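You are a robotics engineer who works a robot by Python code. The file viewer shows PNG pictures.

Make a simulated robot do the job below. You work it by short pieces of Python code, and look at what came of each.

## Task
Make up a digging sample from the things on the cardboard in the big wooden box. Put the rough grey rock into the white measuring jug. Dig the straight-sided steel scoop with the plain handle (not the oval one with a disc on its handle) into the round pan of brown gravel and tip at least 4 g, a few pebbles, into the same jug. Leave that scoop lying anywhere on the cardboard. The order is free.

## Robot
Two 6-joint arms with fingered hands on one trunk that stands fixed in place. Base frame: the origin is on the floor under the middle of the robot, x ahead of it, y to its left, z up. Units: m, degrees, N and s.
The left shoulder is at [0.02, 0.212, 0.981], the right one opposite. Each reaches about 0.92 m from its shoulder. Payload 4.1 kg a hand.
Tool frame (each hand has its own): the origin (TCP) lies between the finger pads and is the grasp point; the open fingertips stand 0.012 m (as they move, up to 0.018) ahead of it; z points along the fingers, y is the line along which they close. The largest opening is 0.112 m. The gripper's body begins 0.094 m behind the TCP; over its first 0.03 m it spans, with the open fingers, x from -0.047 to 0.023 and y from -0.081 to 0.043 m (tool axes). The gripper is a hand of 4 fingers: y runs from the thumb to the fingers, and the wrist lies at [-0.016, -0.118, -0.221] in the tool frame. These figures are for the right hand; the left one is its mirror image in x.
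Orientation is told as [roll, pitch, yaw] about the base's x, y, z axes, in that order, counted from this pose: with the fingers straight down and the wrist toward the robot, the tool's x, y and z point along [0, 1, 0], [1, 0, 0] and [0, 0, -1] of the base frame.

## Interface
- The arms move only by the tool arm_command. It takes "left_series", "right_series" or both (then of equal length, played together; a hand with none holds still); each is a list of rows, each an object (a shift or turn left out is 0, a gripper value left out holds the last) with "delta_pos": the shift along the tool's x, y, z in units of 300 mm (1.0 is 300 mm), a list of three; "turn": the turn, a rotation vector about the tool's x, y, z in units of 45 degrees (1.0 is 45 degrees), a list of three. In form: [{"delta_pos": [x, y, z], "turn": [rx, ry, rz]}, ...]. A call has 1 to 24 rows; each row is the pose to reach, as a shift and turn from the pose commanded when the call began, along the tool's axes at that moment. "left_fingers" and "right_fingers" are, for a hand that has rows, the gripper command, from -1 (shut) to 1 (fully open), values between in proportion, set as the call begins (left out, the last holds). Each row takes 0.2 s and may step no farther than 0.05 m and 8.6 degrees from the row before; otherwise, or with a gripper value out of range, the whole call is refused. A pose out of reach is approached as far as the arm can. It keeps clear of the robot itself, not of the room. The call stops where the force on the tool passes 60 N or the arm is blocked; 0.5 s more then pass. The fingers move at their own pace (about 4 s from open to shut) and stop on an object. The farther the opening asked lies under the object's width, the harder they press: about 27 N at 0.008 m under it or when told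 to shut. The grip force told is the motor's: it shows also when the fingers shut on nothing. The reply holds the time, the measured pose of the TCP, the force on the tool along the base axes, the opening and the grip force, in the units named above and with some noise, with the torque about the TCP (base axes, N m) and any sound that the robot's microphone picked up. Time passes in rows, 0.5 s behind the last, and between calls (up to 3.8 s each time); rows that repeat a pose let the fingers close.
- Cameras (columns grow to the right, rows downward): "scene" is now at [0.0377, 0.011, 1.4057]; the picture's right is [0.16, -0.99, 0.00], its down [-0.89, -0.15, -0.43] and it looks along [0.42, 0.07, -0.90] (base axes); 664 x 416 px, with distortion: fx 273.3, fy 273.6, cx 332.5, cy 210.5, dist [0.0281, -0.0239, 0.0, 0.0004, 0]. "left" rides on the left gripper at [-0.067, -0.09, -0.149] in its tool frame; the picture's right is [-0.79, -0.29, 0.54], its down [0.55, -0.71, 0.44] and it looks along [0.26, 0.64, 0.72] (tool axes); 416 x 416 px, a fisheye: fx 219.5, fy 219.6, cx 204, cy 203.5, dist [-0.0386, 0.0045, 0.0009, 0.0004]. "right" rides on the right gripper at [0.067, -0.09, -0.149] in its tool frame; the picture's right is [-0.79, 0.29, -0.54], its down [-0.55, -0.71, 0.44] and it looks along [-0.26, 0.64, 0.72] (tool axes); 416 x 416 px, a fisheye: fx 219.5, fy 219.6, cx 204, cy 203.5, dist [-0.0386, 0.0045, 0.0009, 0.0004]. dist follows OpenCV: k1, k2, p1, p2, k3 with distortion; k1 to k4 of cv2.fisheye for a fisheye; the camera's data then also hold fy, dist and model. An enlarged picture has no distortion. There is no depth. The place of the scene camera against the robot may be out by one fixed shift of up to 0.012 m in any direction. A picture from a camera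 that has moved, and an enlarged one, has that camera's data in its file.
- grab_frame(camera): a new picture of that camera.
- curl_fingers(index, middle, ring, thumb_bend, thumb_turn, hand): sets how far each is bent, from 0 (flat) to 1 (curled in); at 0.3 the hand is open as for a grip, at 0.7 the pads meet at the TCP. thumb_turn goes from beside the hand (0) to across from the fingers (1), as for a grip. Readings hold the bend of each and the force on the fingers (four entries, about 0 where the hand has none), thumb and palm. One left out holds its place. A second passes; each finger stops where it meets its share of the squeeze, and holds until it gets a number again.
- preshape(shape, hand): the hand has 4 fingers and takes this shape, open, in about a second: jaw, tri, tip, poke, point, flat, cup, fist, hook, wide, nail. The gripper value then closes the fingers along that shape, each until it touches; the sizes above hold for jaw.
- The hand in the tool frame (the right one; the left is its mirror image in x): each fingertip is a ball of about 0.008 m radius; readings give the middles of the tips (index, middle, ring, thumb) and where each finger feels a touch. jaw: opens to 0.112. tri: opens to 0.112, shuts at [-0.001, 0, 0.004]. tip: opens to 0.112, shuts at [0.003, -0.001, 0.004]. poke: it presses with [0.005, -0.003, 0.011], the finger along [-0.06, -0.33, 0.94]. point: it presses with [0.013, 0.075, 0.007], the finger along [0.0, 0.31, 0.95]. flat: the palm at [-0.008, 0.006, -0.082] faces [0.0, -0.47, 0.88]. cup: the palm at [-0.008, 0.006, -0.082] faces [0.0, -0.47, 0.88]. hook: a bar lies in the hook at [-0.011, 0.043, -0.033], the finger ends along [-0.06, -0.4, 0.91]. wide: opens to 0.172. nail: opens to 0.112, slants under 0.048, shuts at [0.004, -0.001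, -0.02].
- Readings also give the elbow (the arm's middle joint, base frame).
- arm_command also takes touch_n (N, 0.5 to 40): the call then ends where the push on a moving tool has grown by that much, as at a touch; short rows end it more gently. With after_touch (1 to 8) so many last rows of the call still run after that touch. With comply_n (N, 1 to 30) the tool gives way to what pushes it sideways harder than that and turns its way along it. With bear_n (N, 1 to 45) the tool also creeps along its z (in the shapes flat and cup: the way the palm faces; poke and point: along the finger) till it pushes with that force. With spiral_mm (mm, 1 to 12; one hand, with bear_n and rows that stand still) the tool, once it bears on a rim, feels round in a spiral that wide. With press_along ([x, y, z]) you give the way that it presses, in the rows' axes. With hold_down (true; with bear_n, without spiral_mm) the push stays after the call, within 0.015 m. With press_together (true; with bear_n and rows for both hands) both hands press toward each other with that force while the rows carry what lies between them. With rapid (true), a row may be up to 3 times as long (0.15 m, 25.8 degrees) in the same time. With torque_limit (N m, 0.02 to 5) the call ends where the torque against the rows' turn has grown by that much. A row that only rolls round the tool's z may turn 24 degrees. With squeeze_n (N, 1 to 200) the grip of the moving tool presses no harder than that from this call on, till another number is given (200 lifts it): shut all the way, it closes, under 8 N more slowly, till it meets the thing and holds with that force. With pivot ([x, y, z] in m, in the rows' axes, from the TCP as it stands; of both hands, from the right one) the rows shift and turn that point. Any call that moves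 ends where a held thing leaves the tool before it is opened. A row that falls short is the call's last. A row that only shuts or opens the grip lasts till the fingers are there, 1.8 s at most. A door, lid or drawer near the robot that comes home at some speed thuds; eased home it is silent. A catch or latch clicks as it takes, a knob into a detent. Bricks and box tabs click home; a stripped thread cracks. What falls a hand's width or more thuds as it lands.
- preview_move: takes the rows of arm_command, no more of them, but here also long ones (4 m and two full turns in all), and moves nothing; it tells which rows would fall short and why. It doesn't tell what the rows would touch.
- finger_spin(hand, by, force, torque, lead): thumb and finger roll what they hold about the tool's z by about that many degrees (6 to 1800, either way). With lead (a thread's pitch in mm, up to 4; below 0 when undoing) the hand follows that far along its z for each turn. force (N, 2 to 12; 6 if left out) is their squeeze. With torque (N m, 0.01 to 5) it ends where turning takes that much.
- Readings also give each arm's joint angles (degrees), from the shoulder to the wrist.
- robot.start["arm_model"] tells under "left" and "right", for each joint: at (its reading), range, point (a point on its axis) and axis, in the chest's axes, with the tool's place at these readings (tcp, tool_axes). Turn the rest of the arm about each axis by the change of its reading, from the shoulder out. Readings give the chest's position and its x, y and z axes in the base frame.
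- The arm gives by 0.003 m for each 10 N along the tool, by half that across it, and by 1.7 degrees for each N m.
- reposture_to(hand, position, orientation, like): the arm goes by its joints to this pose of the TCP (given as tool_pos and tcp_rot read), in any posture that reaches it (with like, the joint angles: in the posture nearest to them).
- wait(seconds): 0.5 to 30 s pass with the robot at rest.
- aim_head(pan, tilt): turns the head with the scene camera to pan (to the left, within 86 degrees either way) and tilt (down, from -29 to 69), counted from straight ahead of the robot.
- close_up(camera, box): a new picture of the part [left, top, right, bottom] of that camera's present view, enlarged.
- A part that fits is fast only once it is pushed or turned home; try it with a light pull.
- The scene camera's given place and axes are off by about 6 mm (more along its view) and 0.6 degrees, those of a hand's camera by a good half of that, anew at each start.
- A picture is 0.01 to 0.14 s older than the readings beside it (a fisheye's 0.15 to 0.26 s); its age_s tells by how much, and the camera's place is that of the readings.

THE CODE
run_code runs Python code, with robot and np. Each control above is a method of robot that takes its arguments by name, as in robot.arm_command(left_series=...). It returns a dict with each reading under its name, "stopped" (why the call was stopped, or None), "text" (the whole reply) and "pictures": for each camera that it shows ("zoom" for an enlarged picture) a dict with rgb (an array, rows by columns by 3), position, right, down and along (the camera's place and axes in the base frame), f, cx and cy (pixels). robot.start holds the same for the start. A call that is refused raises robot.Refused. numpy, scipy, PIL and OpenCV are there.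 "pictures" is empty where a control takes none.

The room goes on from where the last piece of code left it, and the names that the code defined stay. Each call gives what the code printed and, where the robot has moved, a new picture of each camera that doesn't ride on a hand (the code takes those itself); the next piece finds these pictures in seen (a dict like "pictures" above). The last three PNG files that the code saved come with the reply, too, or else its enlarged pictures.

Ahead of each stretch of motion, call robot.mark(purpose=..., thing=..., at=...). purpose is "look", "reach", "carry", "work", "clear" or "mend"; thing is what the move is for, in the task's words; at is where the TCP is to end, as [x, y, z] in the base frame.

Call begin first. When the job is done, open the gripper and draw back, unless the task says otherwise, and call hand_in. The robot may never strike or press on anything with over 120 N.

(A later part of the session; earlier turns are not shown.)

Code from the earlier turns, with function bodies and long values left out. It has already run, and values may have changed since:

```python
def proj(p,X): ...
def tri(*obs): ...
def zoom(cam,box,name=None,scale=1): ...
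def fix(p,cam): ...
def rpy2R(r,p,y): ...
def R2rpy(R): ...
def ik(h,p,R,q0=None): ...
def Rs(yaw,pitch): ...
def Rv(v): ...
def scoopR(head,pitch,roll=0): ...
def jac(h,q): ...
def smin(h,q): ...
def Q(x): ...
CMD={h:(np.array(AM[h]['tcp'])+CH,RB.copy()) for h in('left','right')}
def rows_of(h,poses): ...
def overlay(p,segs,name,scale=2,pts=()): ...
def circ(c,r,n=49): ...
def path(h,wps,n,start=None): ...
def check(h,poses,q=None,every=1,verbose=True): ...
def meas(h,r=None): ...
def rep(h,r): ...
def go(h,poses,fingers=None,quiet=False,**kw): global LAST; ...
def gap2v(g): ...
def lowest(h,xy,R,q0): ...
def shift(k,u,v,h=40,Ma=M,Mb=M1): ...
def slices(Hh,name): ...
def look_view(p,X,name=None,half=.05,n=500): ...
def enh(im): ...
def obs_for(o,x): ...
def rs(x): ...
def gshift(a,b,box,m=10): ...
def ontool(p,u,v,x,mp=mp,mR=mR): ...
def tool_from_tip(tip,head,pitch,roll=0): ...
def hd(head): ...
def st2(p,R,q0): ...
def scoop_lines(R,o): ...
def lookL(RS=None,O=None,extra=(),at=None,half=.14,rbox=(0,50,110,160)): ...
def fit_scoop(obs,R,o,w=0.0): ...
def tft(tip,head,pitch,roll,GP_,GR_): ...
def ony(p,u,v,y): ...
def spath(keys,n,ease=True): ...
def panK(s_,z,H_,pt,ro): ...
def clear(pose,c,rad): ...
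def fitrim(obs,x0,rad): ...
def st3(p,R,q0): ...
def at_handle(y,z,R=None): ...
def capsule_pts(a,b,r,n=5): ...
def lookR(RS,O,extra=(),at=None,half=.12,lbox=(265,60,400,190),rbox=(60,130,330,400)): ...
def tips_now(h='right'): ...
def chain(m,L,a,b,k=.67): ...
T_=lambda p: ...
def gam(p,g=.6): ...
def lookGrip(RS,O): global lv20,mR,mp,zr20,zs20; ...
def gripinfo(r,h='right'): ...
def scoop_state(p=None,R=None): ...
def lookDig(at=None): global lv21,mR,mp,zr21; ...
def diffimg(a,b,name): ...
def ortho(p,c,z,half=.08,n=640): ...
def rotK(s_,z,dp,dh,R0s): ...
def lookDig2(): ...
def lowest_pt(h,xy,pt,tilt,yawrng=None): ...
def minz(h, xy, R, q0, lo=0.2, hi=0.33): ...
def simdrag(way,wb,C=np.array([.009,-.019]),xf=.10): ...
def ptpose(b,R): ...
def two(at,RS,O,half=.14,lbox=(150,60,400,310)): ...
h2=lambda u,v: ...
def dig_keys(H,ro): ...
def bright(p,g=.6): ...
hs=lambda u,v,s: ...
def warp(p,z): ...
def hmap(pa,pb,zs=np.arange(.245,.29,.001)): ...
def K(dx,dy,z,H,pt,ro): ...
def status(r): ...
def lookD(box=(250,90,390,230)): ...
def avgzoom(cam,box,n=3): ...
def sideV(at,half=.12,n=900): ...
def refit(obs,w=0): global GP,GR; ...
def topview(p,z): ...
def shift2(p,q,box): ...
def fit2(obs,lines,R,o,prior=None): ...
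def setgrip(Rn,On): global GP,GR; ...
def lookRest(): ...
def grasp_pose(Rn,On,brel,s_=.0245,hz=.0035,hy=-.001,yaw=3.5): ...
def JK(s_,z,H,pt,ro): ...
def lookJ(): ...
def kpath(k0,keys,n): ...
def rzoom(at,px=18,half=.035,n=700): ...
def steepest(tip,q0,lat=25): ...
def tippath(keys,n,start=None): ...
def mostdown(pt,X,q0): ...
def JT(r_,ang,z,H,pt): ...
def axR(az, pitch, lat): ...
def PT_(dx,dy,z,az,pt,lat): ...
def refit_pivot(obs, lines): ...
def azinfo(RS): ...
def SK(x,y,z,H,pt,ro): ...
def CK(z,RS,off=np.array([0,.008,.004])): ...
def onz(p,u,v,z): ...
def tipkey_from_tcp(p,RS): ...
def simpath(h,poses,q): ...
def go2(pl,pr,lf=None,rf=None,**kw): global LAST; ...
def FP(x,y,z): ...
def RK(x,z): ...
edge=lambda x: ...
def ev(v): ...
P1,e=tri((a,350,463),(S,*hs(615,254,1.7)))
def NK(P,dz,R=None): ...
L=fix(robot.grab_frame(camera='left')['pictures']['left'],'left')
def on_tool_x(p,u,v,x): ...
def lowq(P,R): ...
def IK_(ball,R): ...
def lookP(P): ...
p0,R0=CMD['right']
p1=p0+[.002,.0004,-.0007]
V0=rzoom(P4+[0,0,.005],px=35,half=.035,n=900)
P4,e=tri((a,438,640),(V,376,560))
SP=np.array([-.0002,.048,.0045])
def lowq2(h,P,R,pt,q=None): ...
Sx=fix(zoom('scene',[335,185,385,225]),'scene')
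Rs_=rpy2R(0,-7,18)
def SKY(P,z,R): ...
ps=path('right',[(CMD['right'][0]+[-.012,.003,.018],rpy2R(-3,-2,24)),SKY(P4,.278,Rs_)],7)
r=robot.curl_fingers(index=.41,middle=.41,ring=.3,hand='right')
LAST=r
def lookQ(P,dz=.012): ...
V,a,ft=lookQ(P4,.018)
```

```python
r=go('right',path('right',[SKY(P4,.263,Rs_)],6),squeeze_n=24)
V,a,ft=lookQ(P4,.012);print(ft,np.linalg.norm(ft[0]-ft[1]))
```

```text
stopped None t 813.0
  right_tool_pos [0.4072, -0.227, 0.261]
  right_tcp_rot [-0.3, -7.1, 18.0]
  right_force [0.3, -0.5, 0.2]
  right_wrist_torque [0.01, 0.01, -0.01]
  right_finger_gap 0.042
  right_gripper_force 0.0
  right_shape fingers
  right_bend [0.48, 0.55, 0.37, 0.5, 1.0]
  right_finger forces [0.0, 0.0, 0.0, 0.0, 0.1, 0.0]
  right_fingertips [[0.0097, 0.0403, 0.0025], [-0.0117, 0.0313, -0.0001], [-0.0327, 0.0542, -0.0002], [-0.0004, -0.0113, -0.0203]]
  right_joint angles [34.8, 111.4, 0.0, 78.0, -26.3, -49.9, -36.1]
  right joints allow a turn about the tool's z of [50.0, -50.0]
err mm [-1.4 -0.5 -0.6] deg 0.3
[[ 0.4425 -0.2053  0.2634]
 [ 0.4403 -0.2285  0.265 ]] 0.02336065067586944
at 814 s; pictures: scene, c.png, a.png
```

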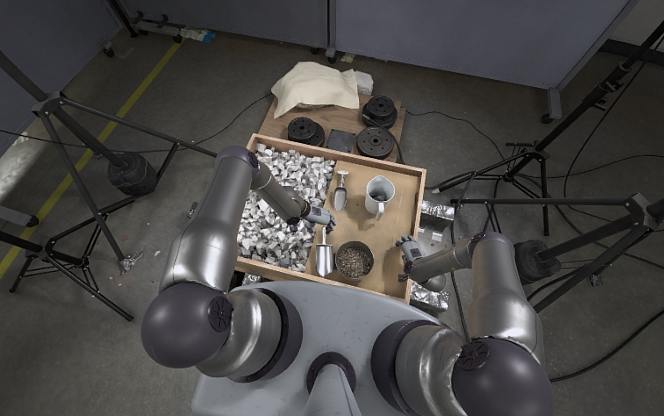

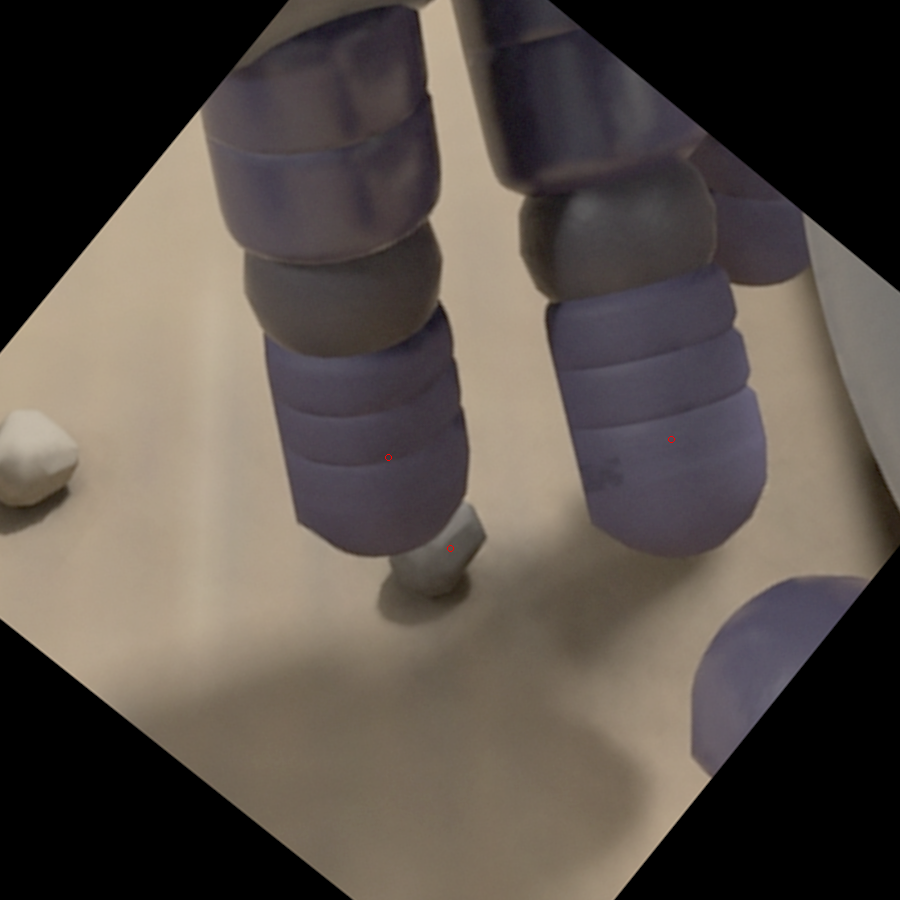

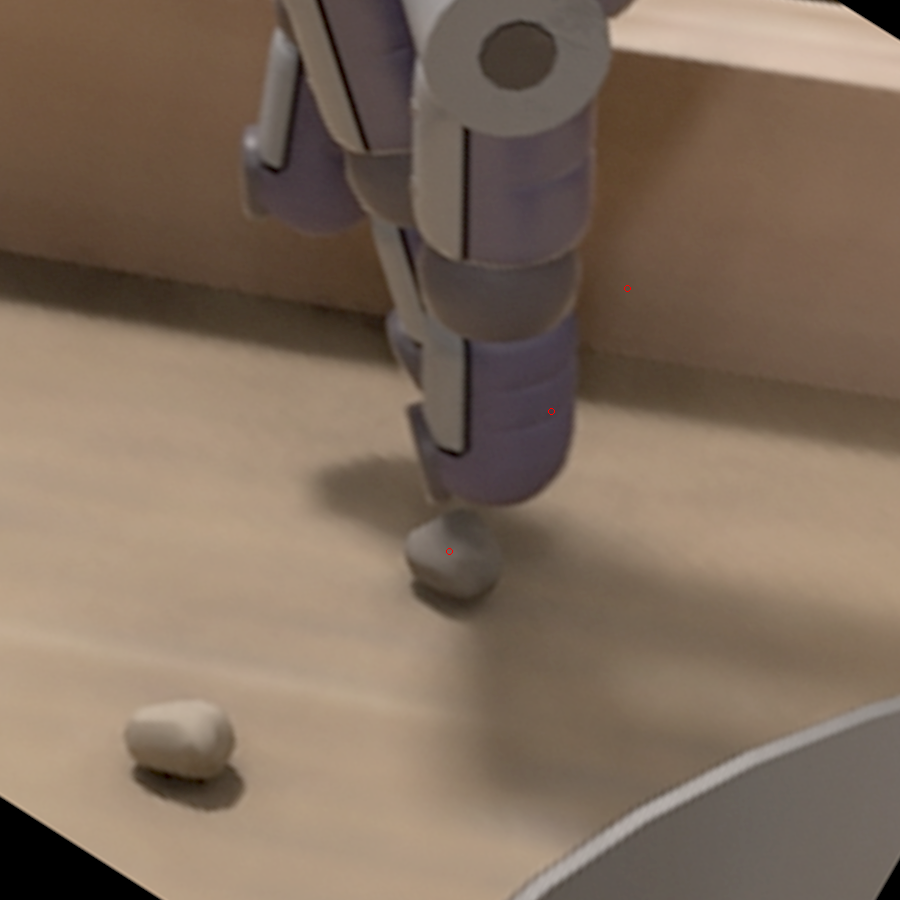

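```python
r=robot.wait(seconds=.5);LAST=r;print(r['right_bend'],r['right_fingertips'],r['right_tool_pos'])
V,a,ft=lookQ(P4,.012);print(ft,np.linalg.norm(ft[0]-ft[1]))
```

```text
[0.41, 0.41, 0.3, 1.0, 1.0] [[0.0101, 0.0473, 0.0047], [-0.0106, 0.0482, 0.0042], [-0.0336, 0.0641, -0.0002], [0.0008, -0.011, -0.021]] [0.4073, -0.2271, 0.2612]
[[ 0.4494 -0.2028  0.2623]
 [ 0.4566 -0.2223  0.263 ]] 0.020725588049558475
at 819 s; pictures: scene, c.png, a.png
```

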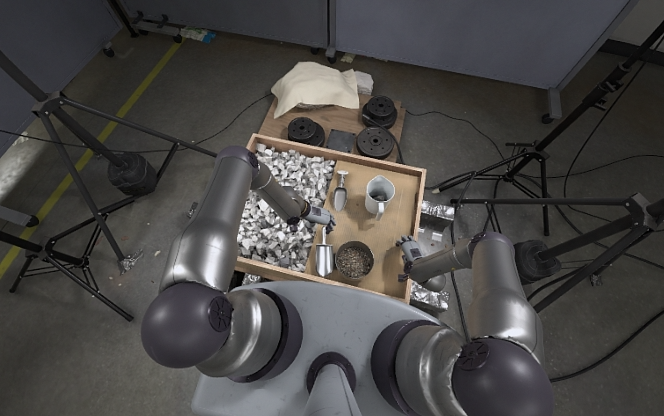

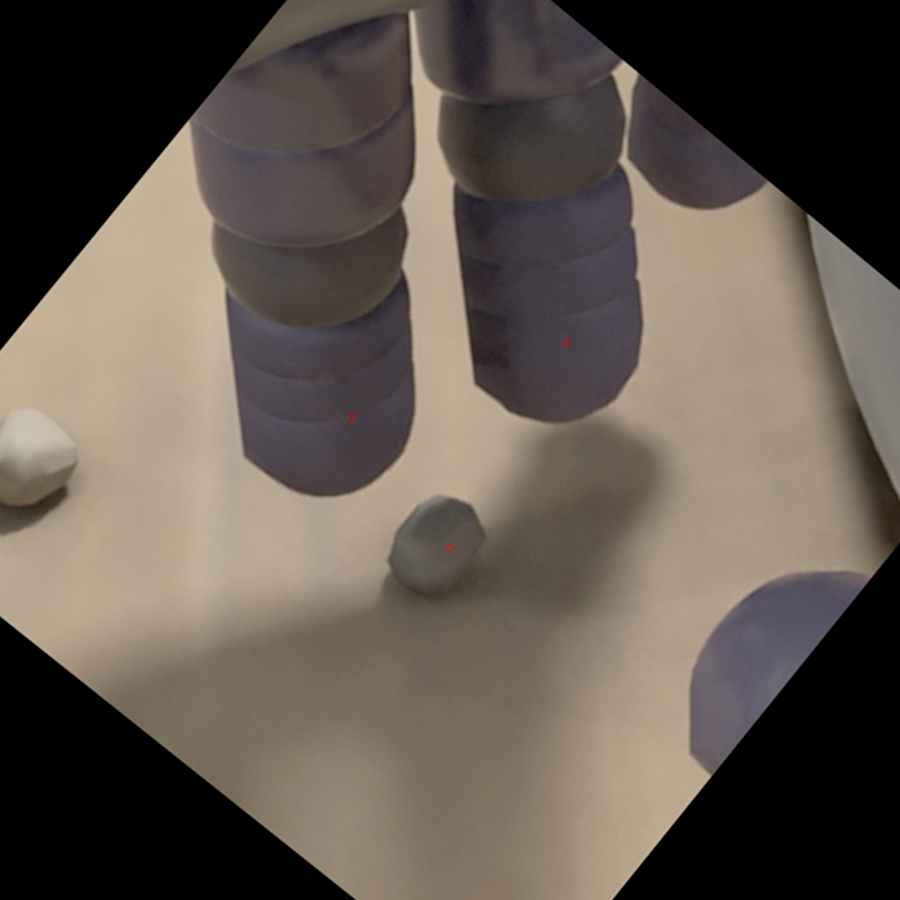

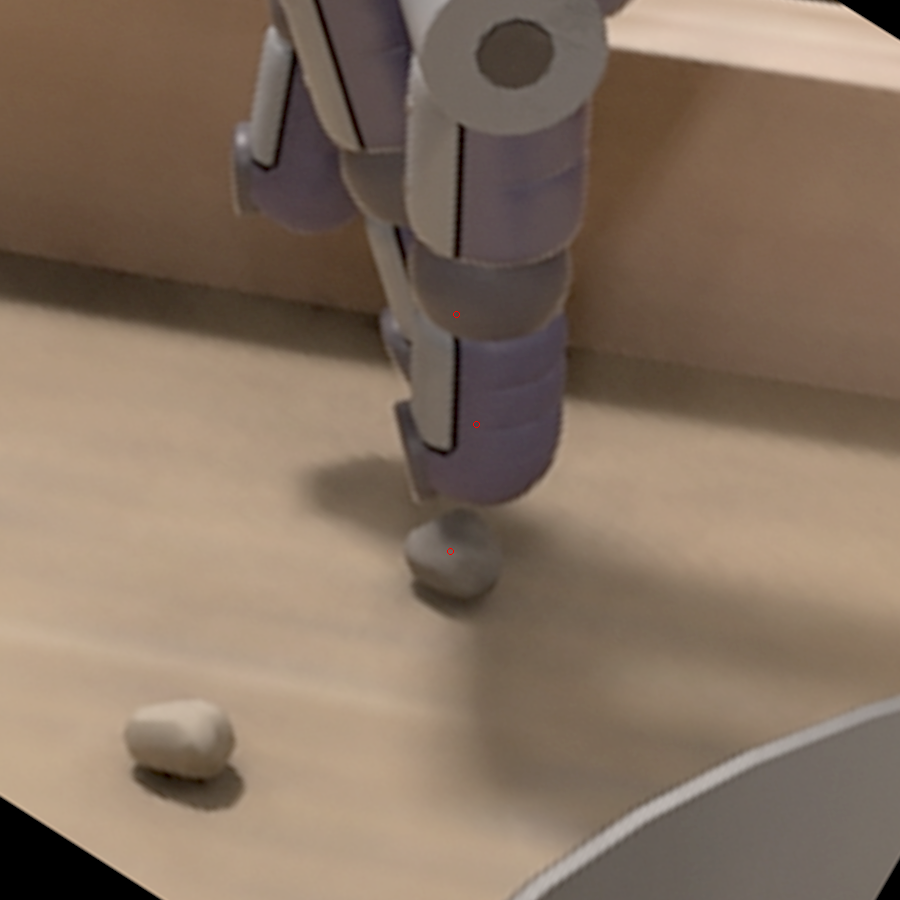

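```python
bi,e1=tri((a,487,430),(V,329,410));bm,e2=tri((a,467,320),(V,558,338));X,e3=tri((a,453,555),(V,436,545))
d_=X-(bi+bm)/2;print(bi,bm,X,e1,e2,e3,np.linalg.norm(bi-bm),np.round(d_*1000,1))
p0,R0=CMD['right'];p1=p0+d_*[1,1,0]
r=go('right',path('right',[(p1+[0,0,-.009],R0)],4),quiet=True);print(r['right_tool_pos'])
V,a,ft=lookQ(P4,.006)
```

```text
[ 0.4481 -0.2007  0.2637] [ 0.4555 -0.2212  0.2638] [ 0.4539 -0.2104  0.2423] [0.6, 0.6] [0.6, 0.6] [0.2, 0.2] 0.02177608737327271 [  2.1   0.6 -21.4]
err mm [-0.4  0.9  1.6] deg 0.2
[0.4103, -0.225, 0.2542]
at 825 s; pictures: scene, c.png, a.png
```

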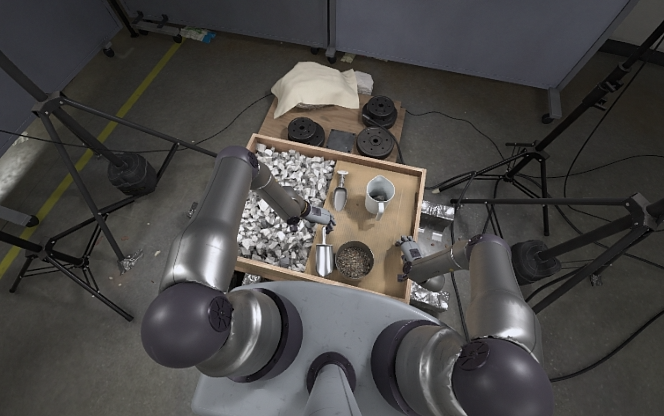

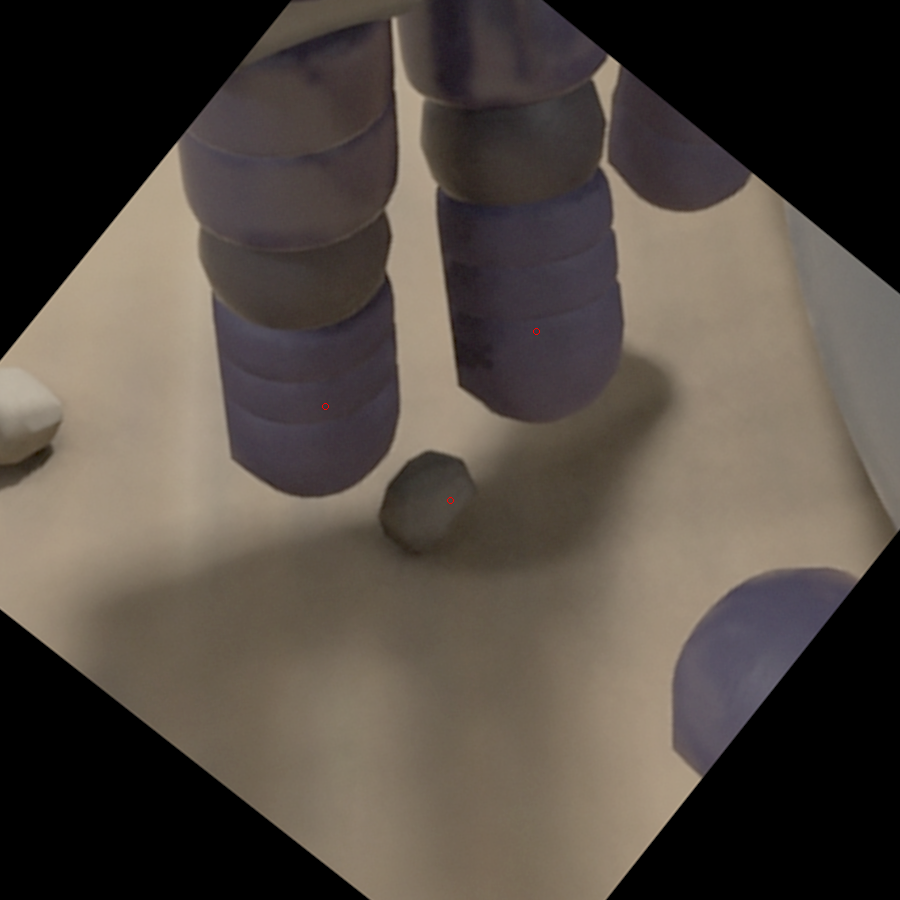

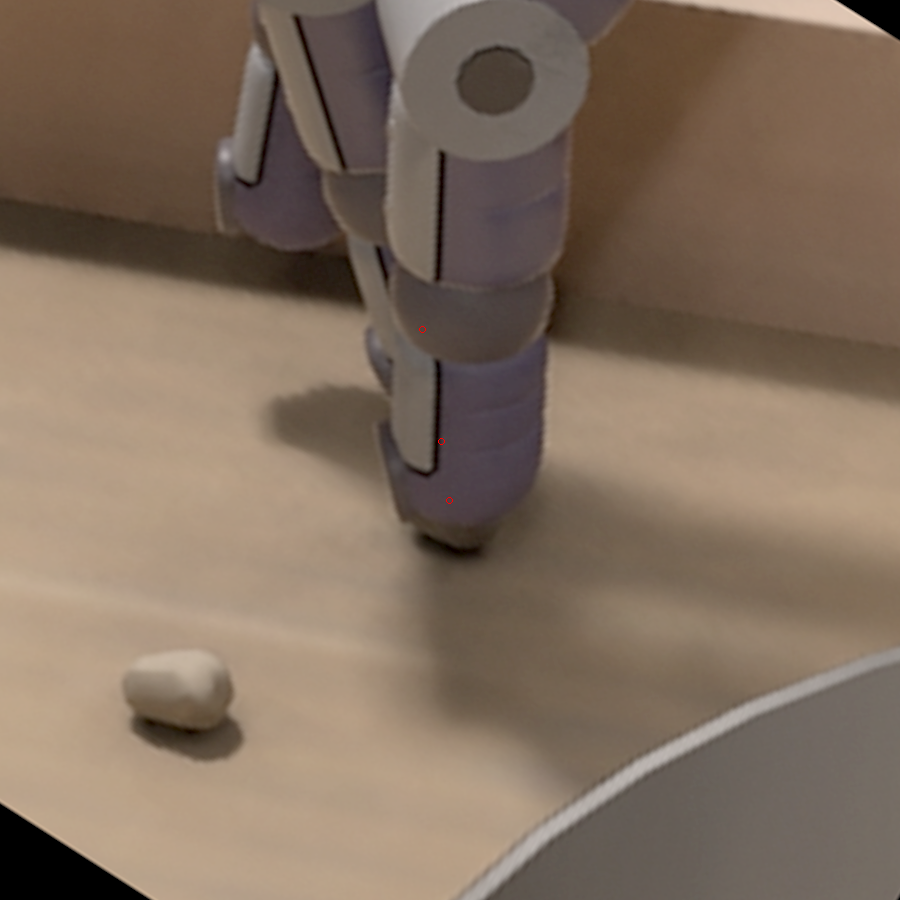

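```python
bi,e1=tri((a,466,451),(V,315,413));bm,e2=tri((a,448,340),(V,540,340));X,e3=tri((a,453,505),(V,427,501))
d_=X-(bi+bm)/2;print(np.round(d_*1000,1),e1,e2,e3)
p0,R0=CMD['right'];p1=p0+np.clip(d_*[1,1,0],-.0015,.0015)
r=go('right',path('right',[(p1+[0,0,-.004],R0),(p1+[0,0,-.0115],R0)],6),quiet=True);print(r['right_tool_pos'],r['right_force'],r['right_finger forces'],r.get('right_touch'))
V0=rzoom(P4+[0,0,.005],px=35,half=.035,n=900);overlay(gam(V0,.6),[],'b.png',1,pts=[P4])
r=go('right',path('right',[(p1+[0,.002,.012],R0)],5),quiet=True)
V,a,ft=lookQ(P4,.012)
```

```text
[  0.    0.1 -13.6] [0.6, 0.6] [0.8, 0.8] [0.0, 0.0]
err mm [ 0.7 -1.1  2.6] deg 0.8
[0.4114, -0.2269, 0.2437] [-0.3, -1.3, 7.5] [0.1, 7.3, 0.0, 0.0, 0.1, 0.0] [None, [-0.0093, 0.0517, 0.0127], None, None]
err mm [ 1.  -0.  -0.3] deg 0.2
at 833 s; pictures: scene, b.png, c.png, a.png
```

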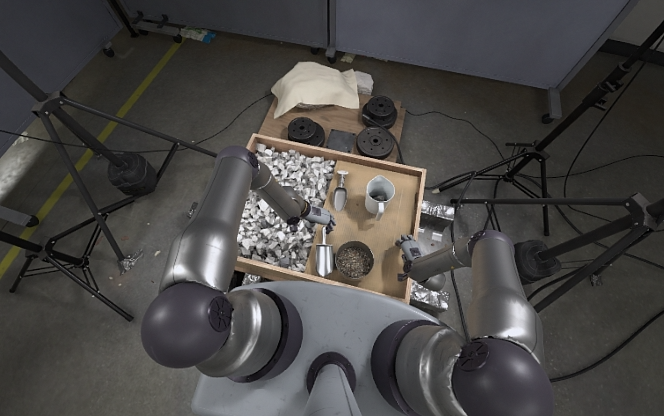

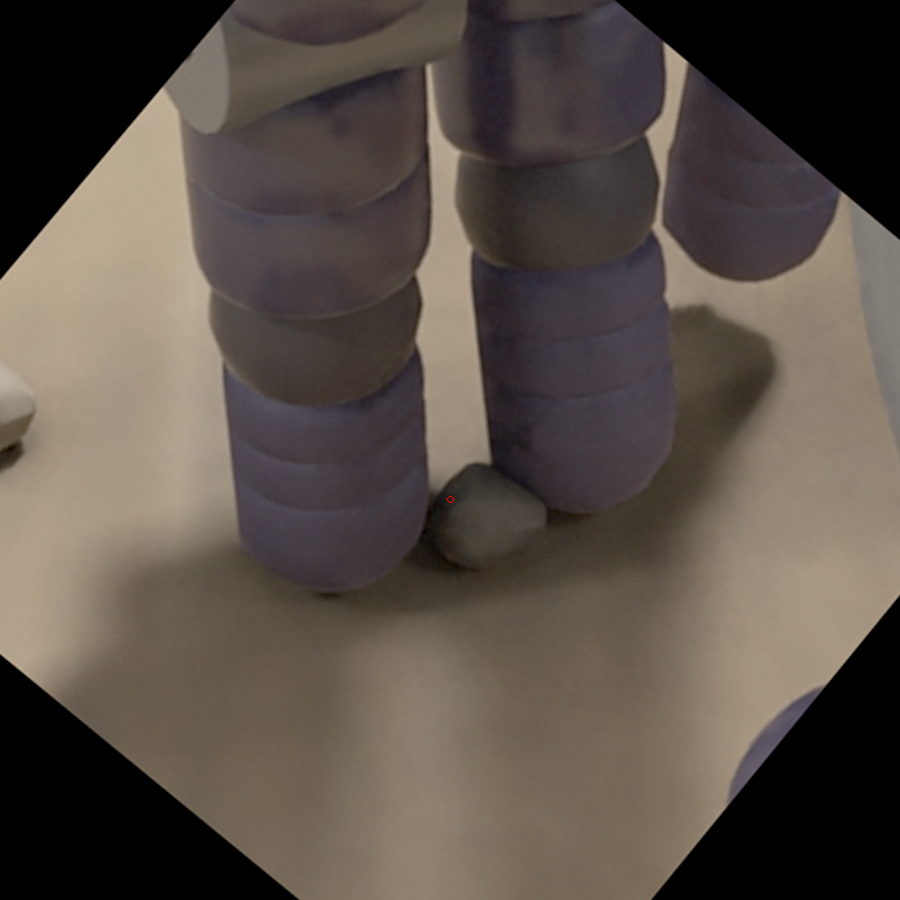

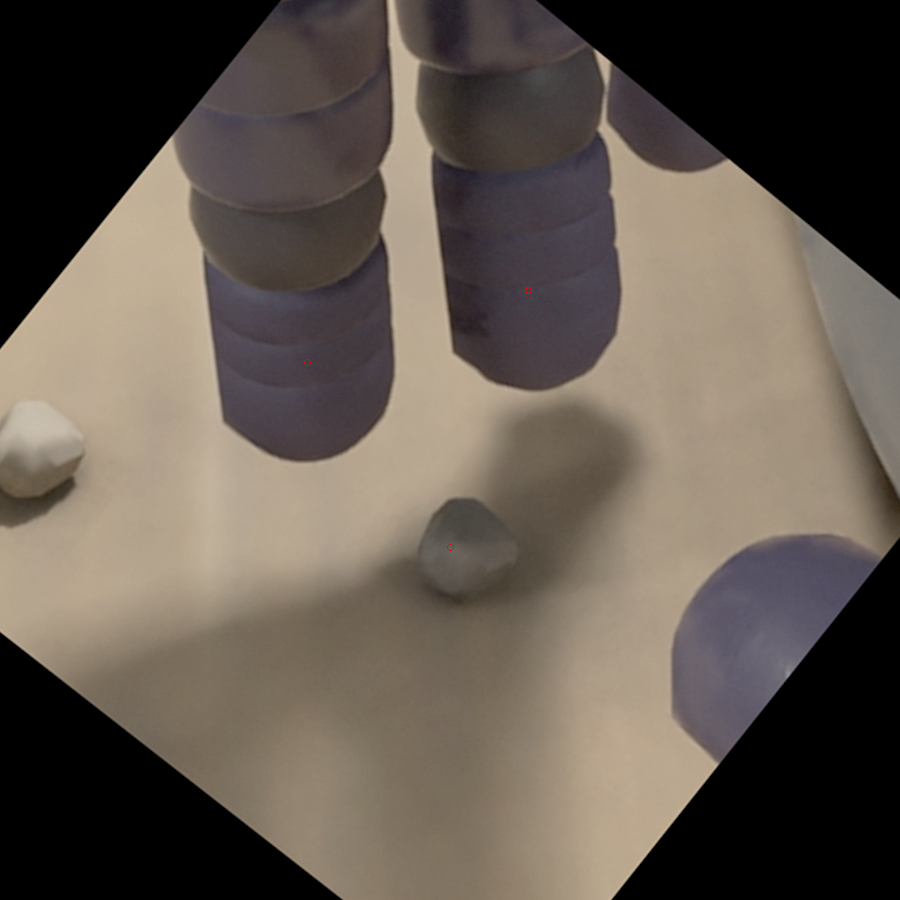

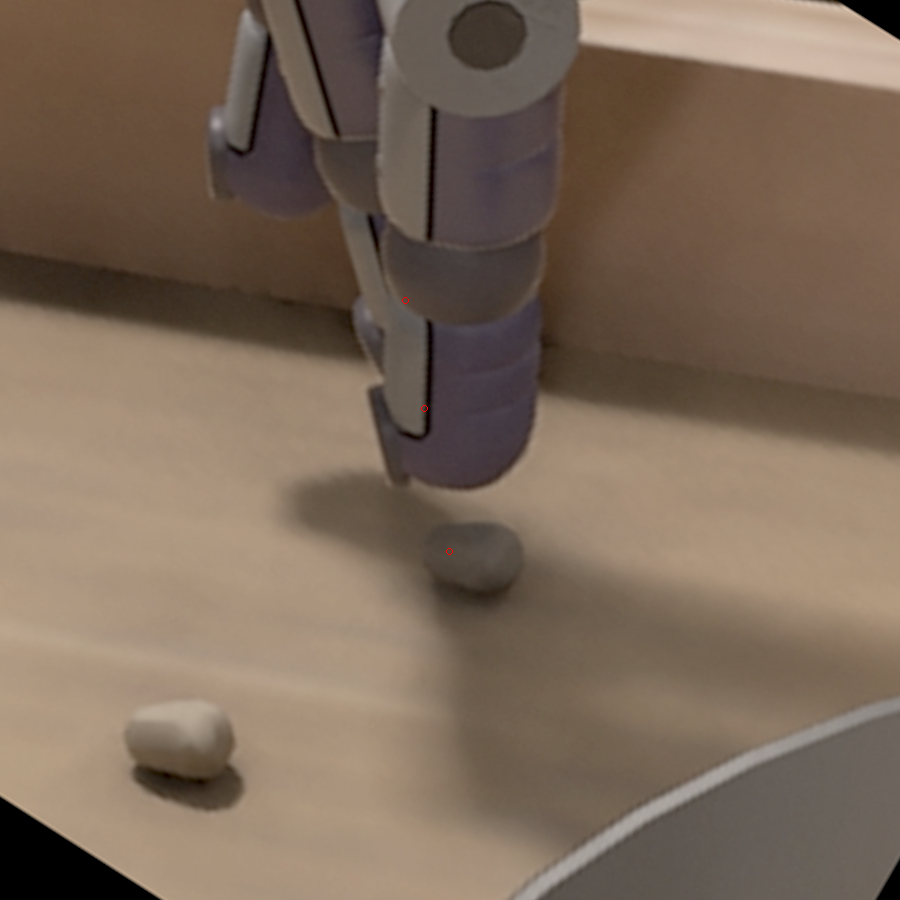

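```python
X,e3=tri((a,474,556),(V,466,549));print(X,e3);P4=X
r=robot.curl_fingers(index=.345,middle=.475,hand='right');LAST=r;print(r['right_bend'],r['right_fingertips'])
p0,R0=CMD['right'];bi,_=tri((a,462,413),(V,309,376));bm,_=tri((a,443,302),(V,537,305));d_=X-(bi+bm)/2;print(np.round(d_*1000,1))
p1=np.array([*(p0+d_)[:2],.2535])
r=go('right',path('right',[(p1,R0)],4),quiet=True);print(r['right_bend'],r['right_fingertips'],r['right_tool_pos'])
V,a,ft=lookQ(P4,.006);print(ft,np.linalg.norm(ft[0]-ft[1]))
```

```text
[ 0.4527 -0.2128  0.2415] [0.9, 0.9]
[0.35, 0.47, 0.3, 1.0, 1.0] [[0.0111, 0.0572, 0.0042], [-0.0107, 0.04, 0.005], [-0.0336, 0.0641, -0.0002], [0.0008, -0.011, -0.021]]
[ -1.1  -3.4 -24.6]
err mm [0.8 0.4 0.8] deg 0.2
[0.34, 0.47, 0.3, 1.0, 1.0] [[0.0116, 0.0584, 0.005], [-0.0107, 0.04, 0.005], [-0.0336, 0.0641, -0.0002], [0.0008, -0.011, -0.021]] [0.4104, -0.2268, 0.2543]
[[ 0.4625 -0.1976  0.2565]
 [ 0.452  -0.2245  0.2543]] 0.0289110705439975
at 840 s; pictures: scene, c.png, a.png
```

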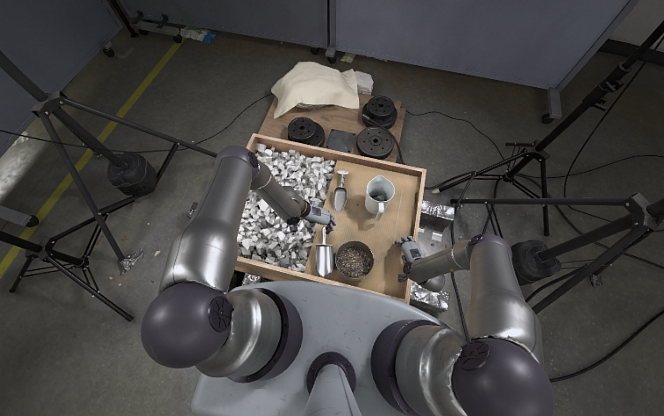

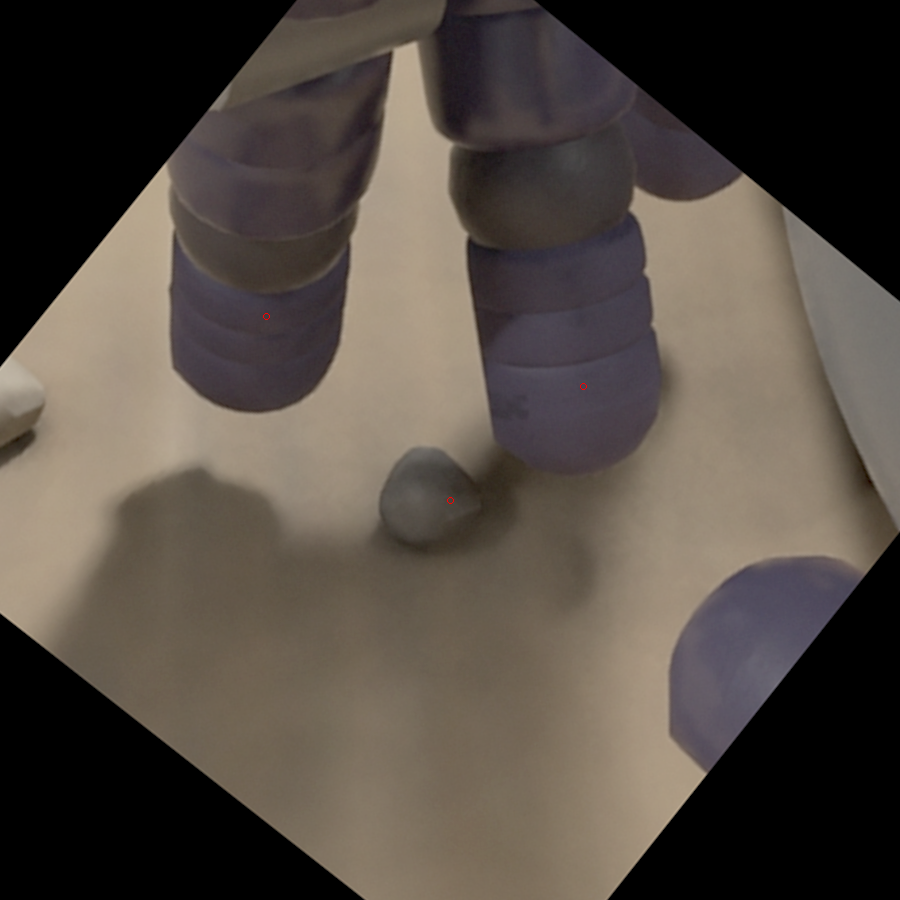

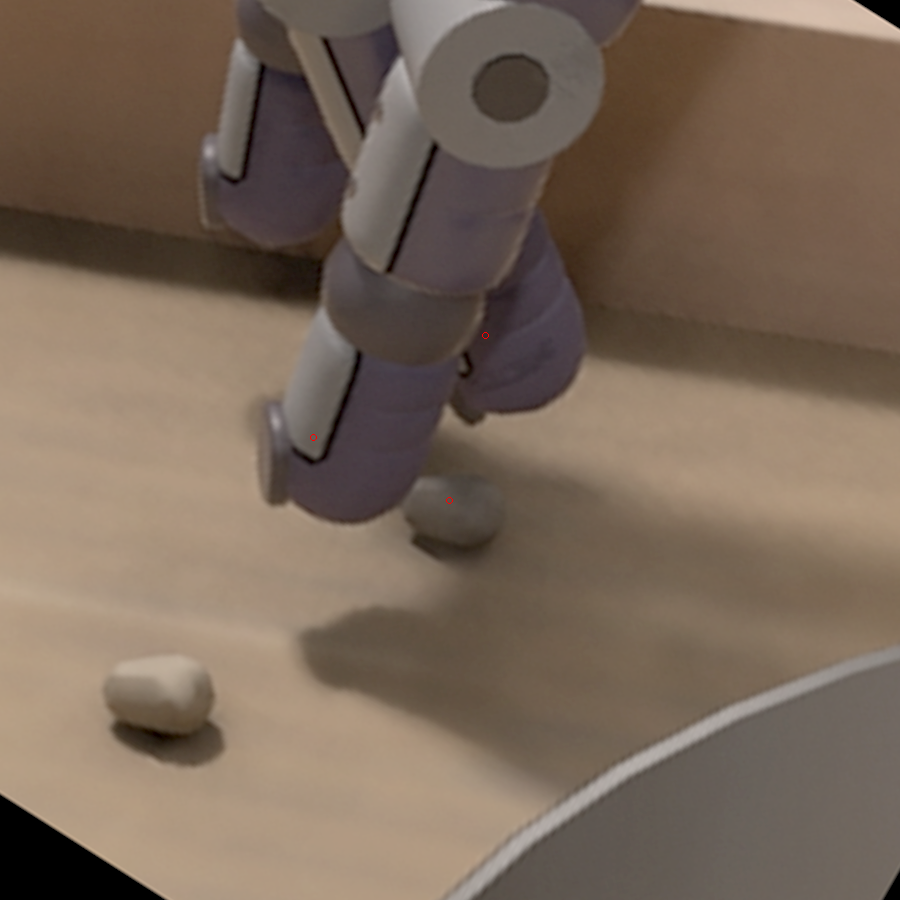

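```python
bi,e1=tri((a,350,449),(V,255,329));bm,e2=tri((a,514,342),(V,575,389));X,e3=tri((a,453,511),(V,428,497))
d_=X-(bi+bm)/2;mp,mR=meas('right');print(np.round(d_*1000,1),e1,e2,e3,np.round(mR.T@(bi-mp)*1000,1),np.round(mR.T@(bm-mp)*1000,1))
p0,R0=CMD['right'];p1=p0+d_*[1,1,0]+R0@[.0005,.0008,0]*[1,1,0];p1[2]=.2448
r=go('right',path('right',[(p1+[0,0,.004],R0),(p1,R0)],5),quiet=True);print(r['right_tool_pos'],r['right_force'],r['right_finger forces'],r.get('right_touch'))
V,a,ft=lookQ(P4,.004)
```

```text
[ -1.8  -1.  -14.2] [0.7, 0.7] [0.8, 0.8] [0.4, 0.4] [14.1 55.4  3.9] [-8.5 37.8  3.4]
err mm [-0.7 -0.5  0.6] deg 0.2
[0.4076, -0.228, 0.2454] [-0.9, 0.6, 1.0] [0.1, 0.3, 0.0, 0.1, 0.1, 0.0] [None, [-0.009, 0.0417, 0.0129], None, None]
at 846 s; pictures: scene, c.png, a.png
```

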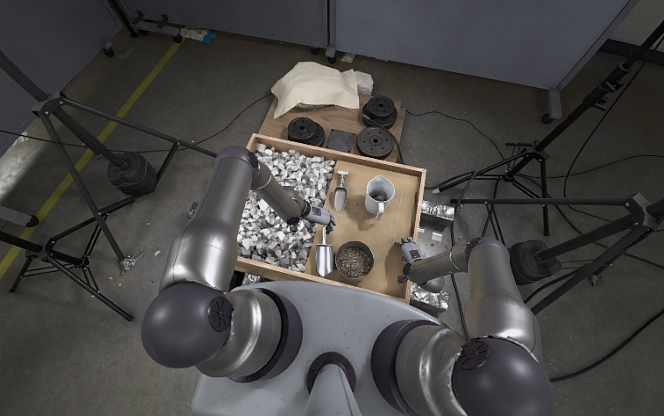

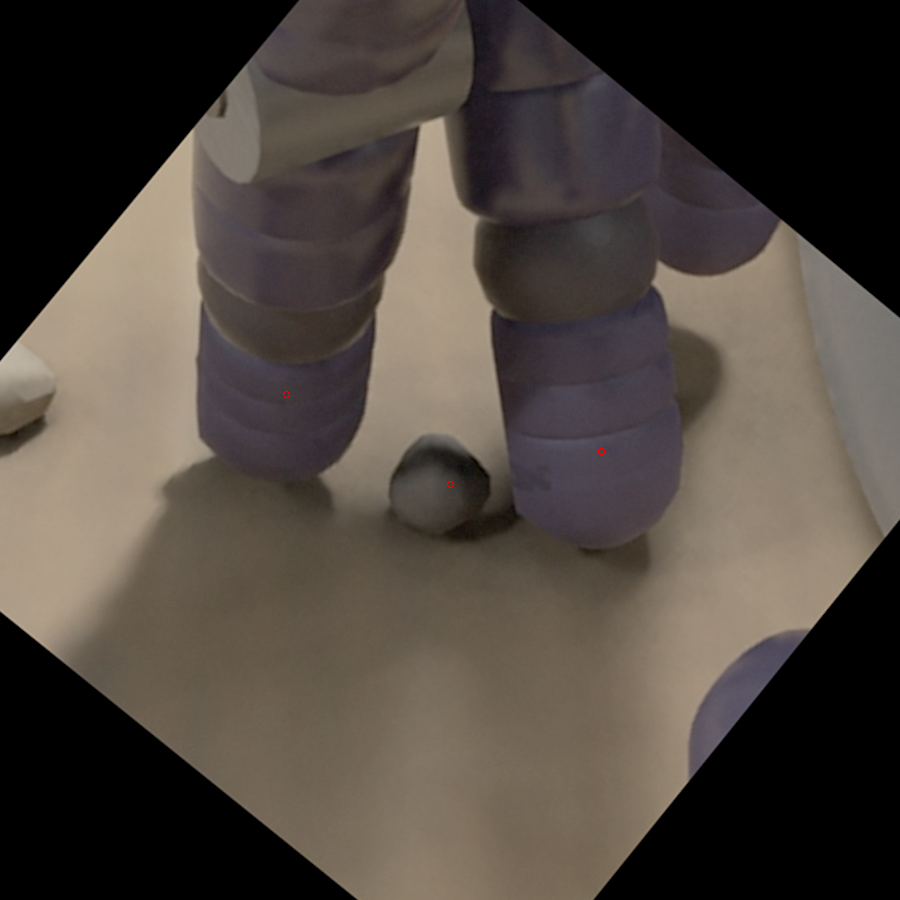

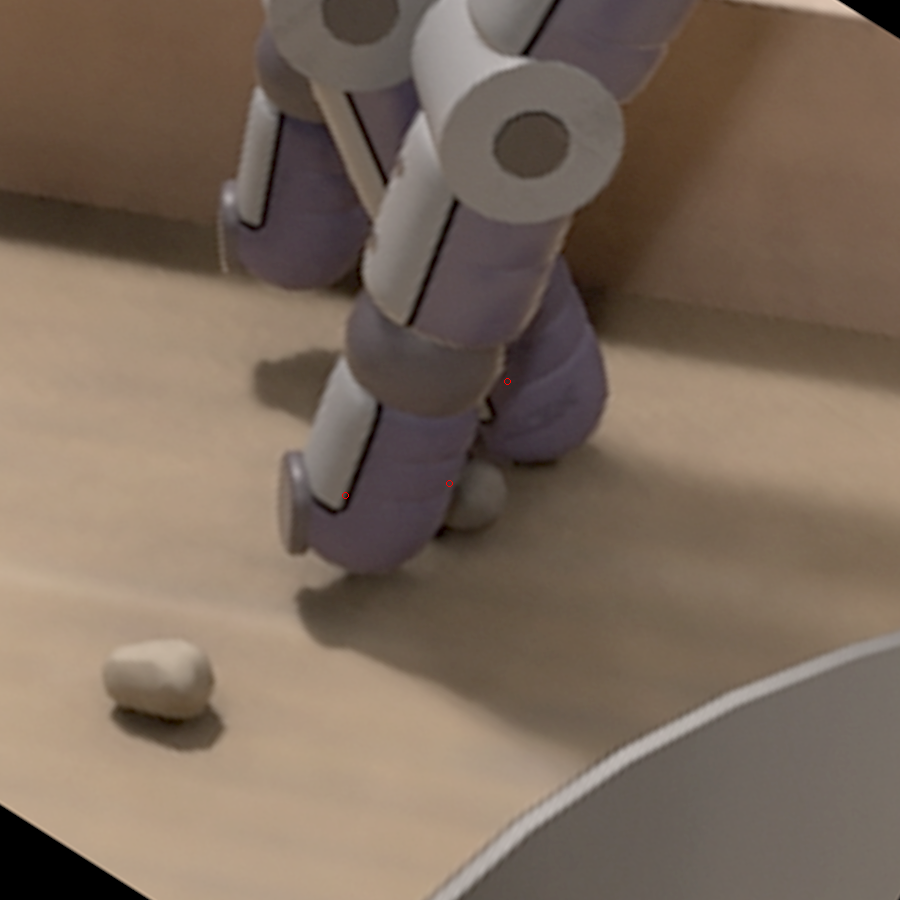

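```python
bi,e1=tri((a,372,499),(V,280,399));bm,e2=tri((a,537,392),(V,596,462));X,e3=tri((a,458,495),(V,438,485))
d_=X-(bi+bm)/2;print(np.round(d_*1000,1),e1,e2,e3)
p0,R0=CMD['right'];p1=p0+[0,0,-.0012]
r=go('right',[(p1,R0)],quiet=True);print(r['right_tool_pos'],r['right_force'],r['right_finger forces'])
r=robot.curl_fingers(index=.405,middle=.412,hand='right');LAST=r;print(r['right_bend'],r['right_fingertips'],r['right_finger forces'],r['right_tool_pos'])
V0=rzoom(P4+[0,0,.005],px=35,half=.035,n=900);overlay(gam(V0,.6),[],'b.png',1,pts=[P4])
r=go('right',path('right',[(p1+[0,0,.022],R0)],6),quiet=True);print(r['right_bend'],r['right_fingertips'],r['right_finger forces'])
V,a,ft=lookQ(P4,.012)
```

```text
[-0.2 -0.1 -6.1] [0.5, 0.5] [0.7, 0.7] [0.5, 0.5]
err mm [-0.3 -0.5  1.4] deg 0.4
[0.408, -0.228, 0.245] [-1.3, 0.4, 3.2] [0.0, 3.7, 0.0, 0.0, 0.0, 0.0]
[0.4, 0.42, 0.3, 1.0, 1.0] [[0.0106, 0.0506, 0.004], [-0.0112, 0.0465, 0.0042], [-0.0336, 0.0641, -0.0002], [0.0006, -0.011, -0.021]] [0.1, 0.1, 0.0, 0.1, 0.1, 0.0] [0.409, -0.2273, 0.2451]
err mm [ 0.7 -0.3 -1. ] deg 0.3
[0.4, 0.41, 0.3, 1.0, 1.0] [[0.0106, 0.0506, 0.004], [-0.0115, 0.0478, 0.0038], [-0.0336, 0.0641, -0.0002], [0.0006, -0.011, -0.021]] [0.0, 0.1, 0.1, 0.0, 0.0, 0.0]
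at 855 s; pictures: scene, b.png, c.png, a.png
```

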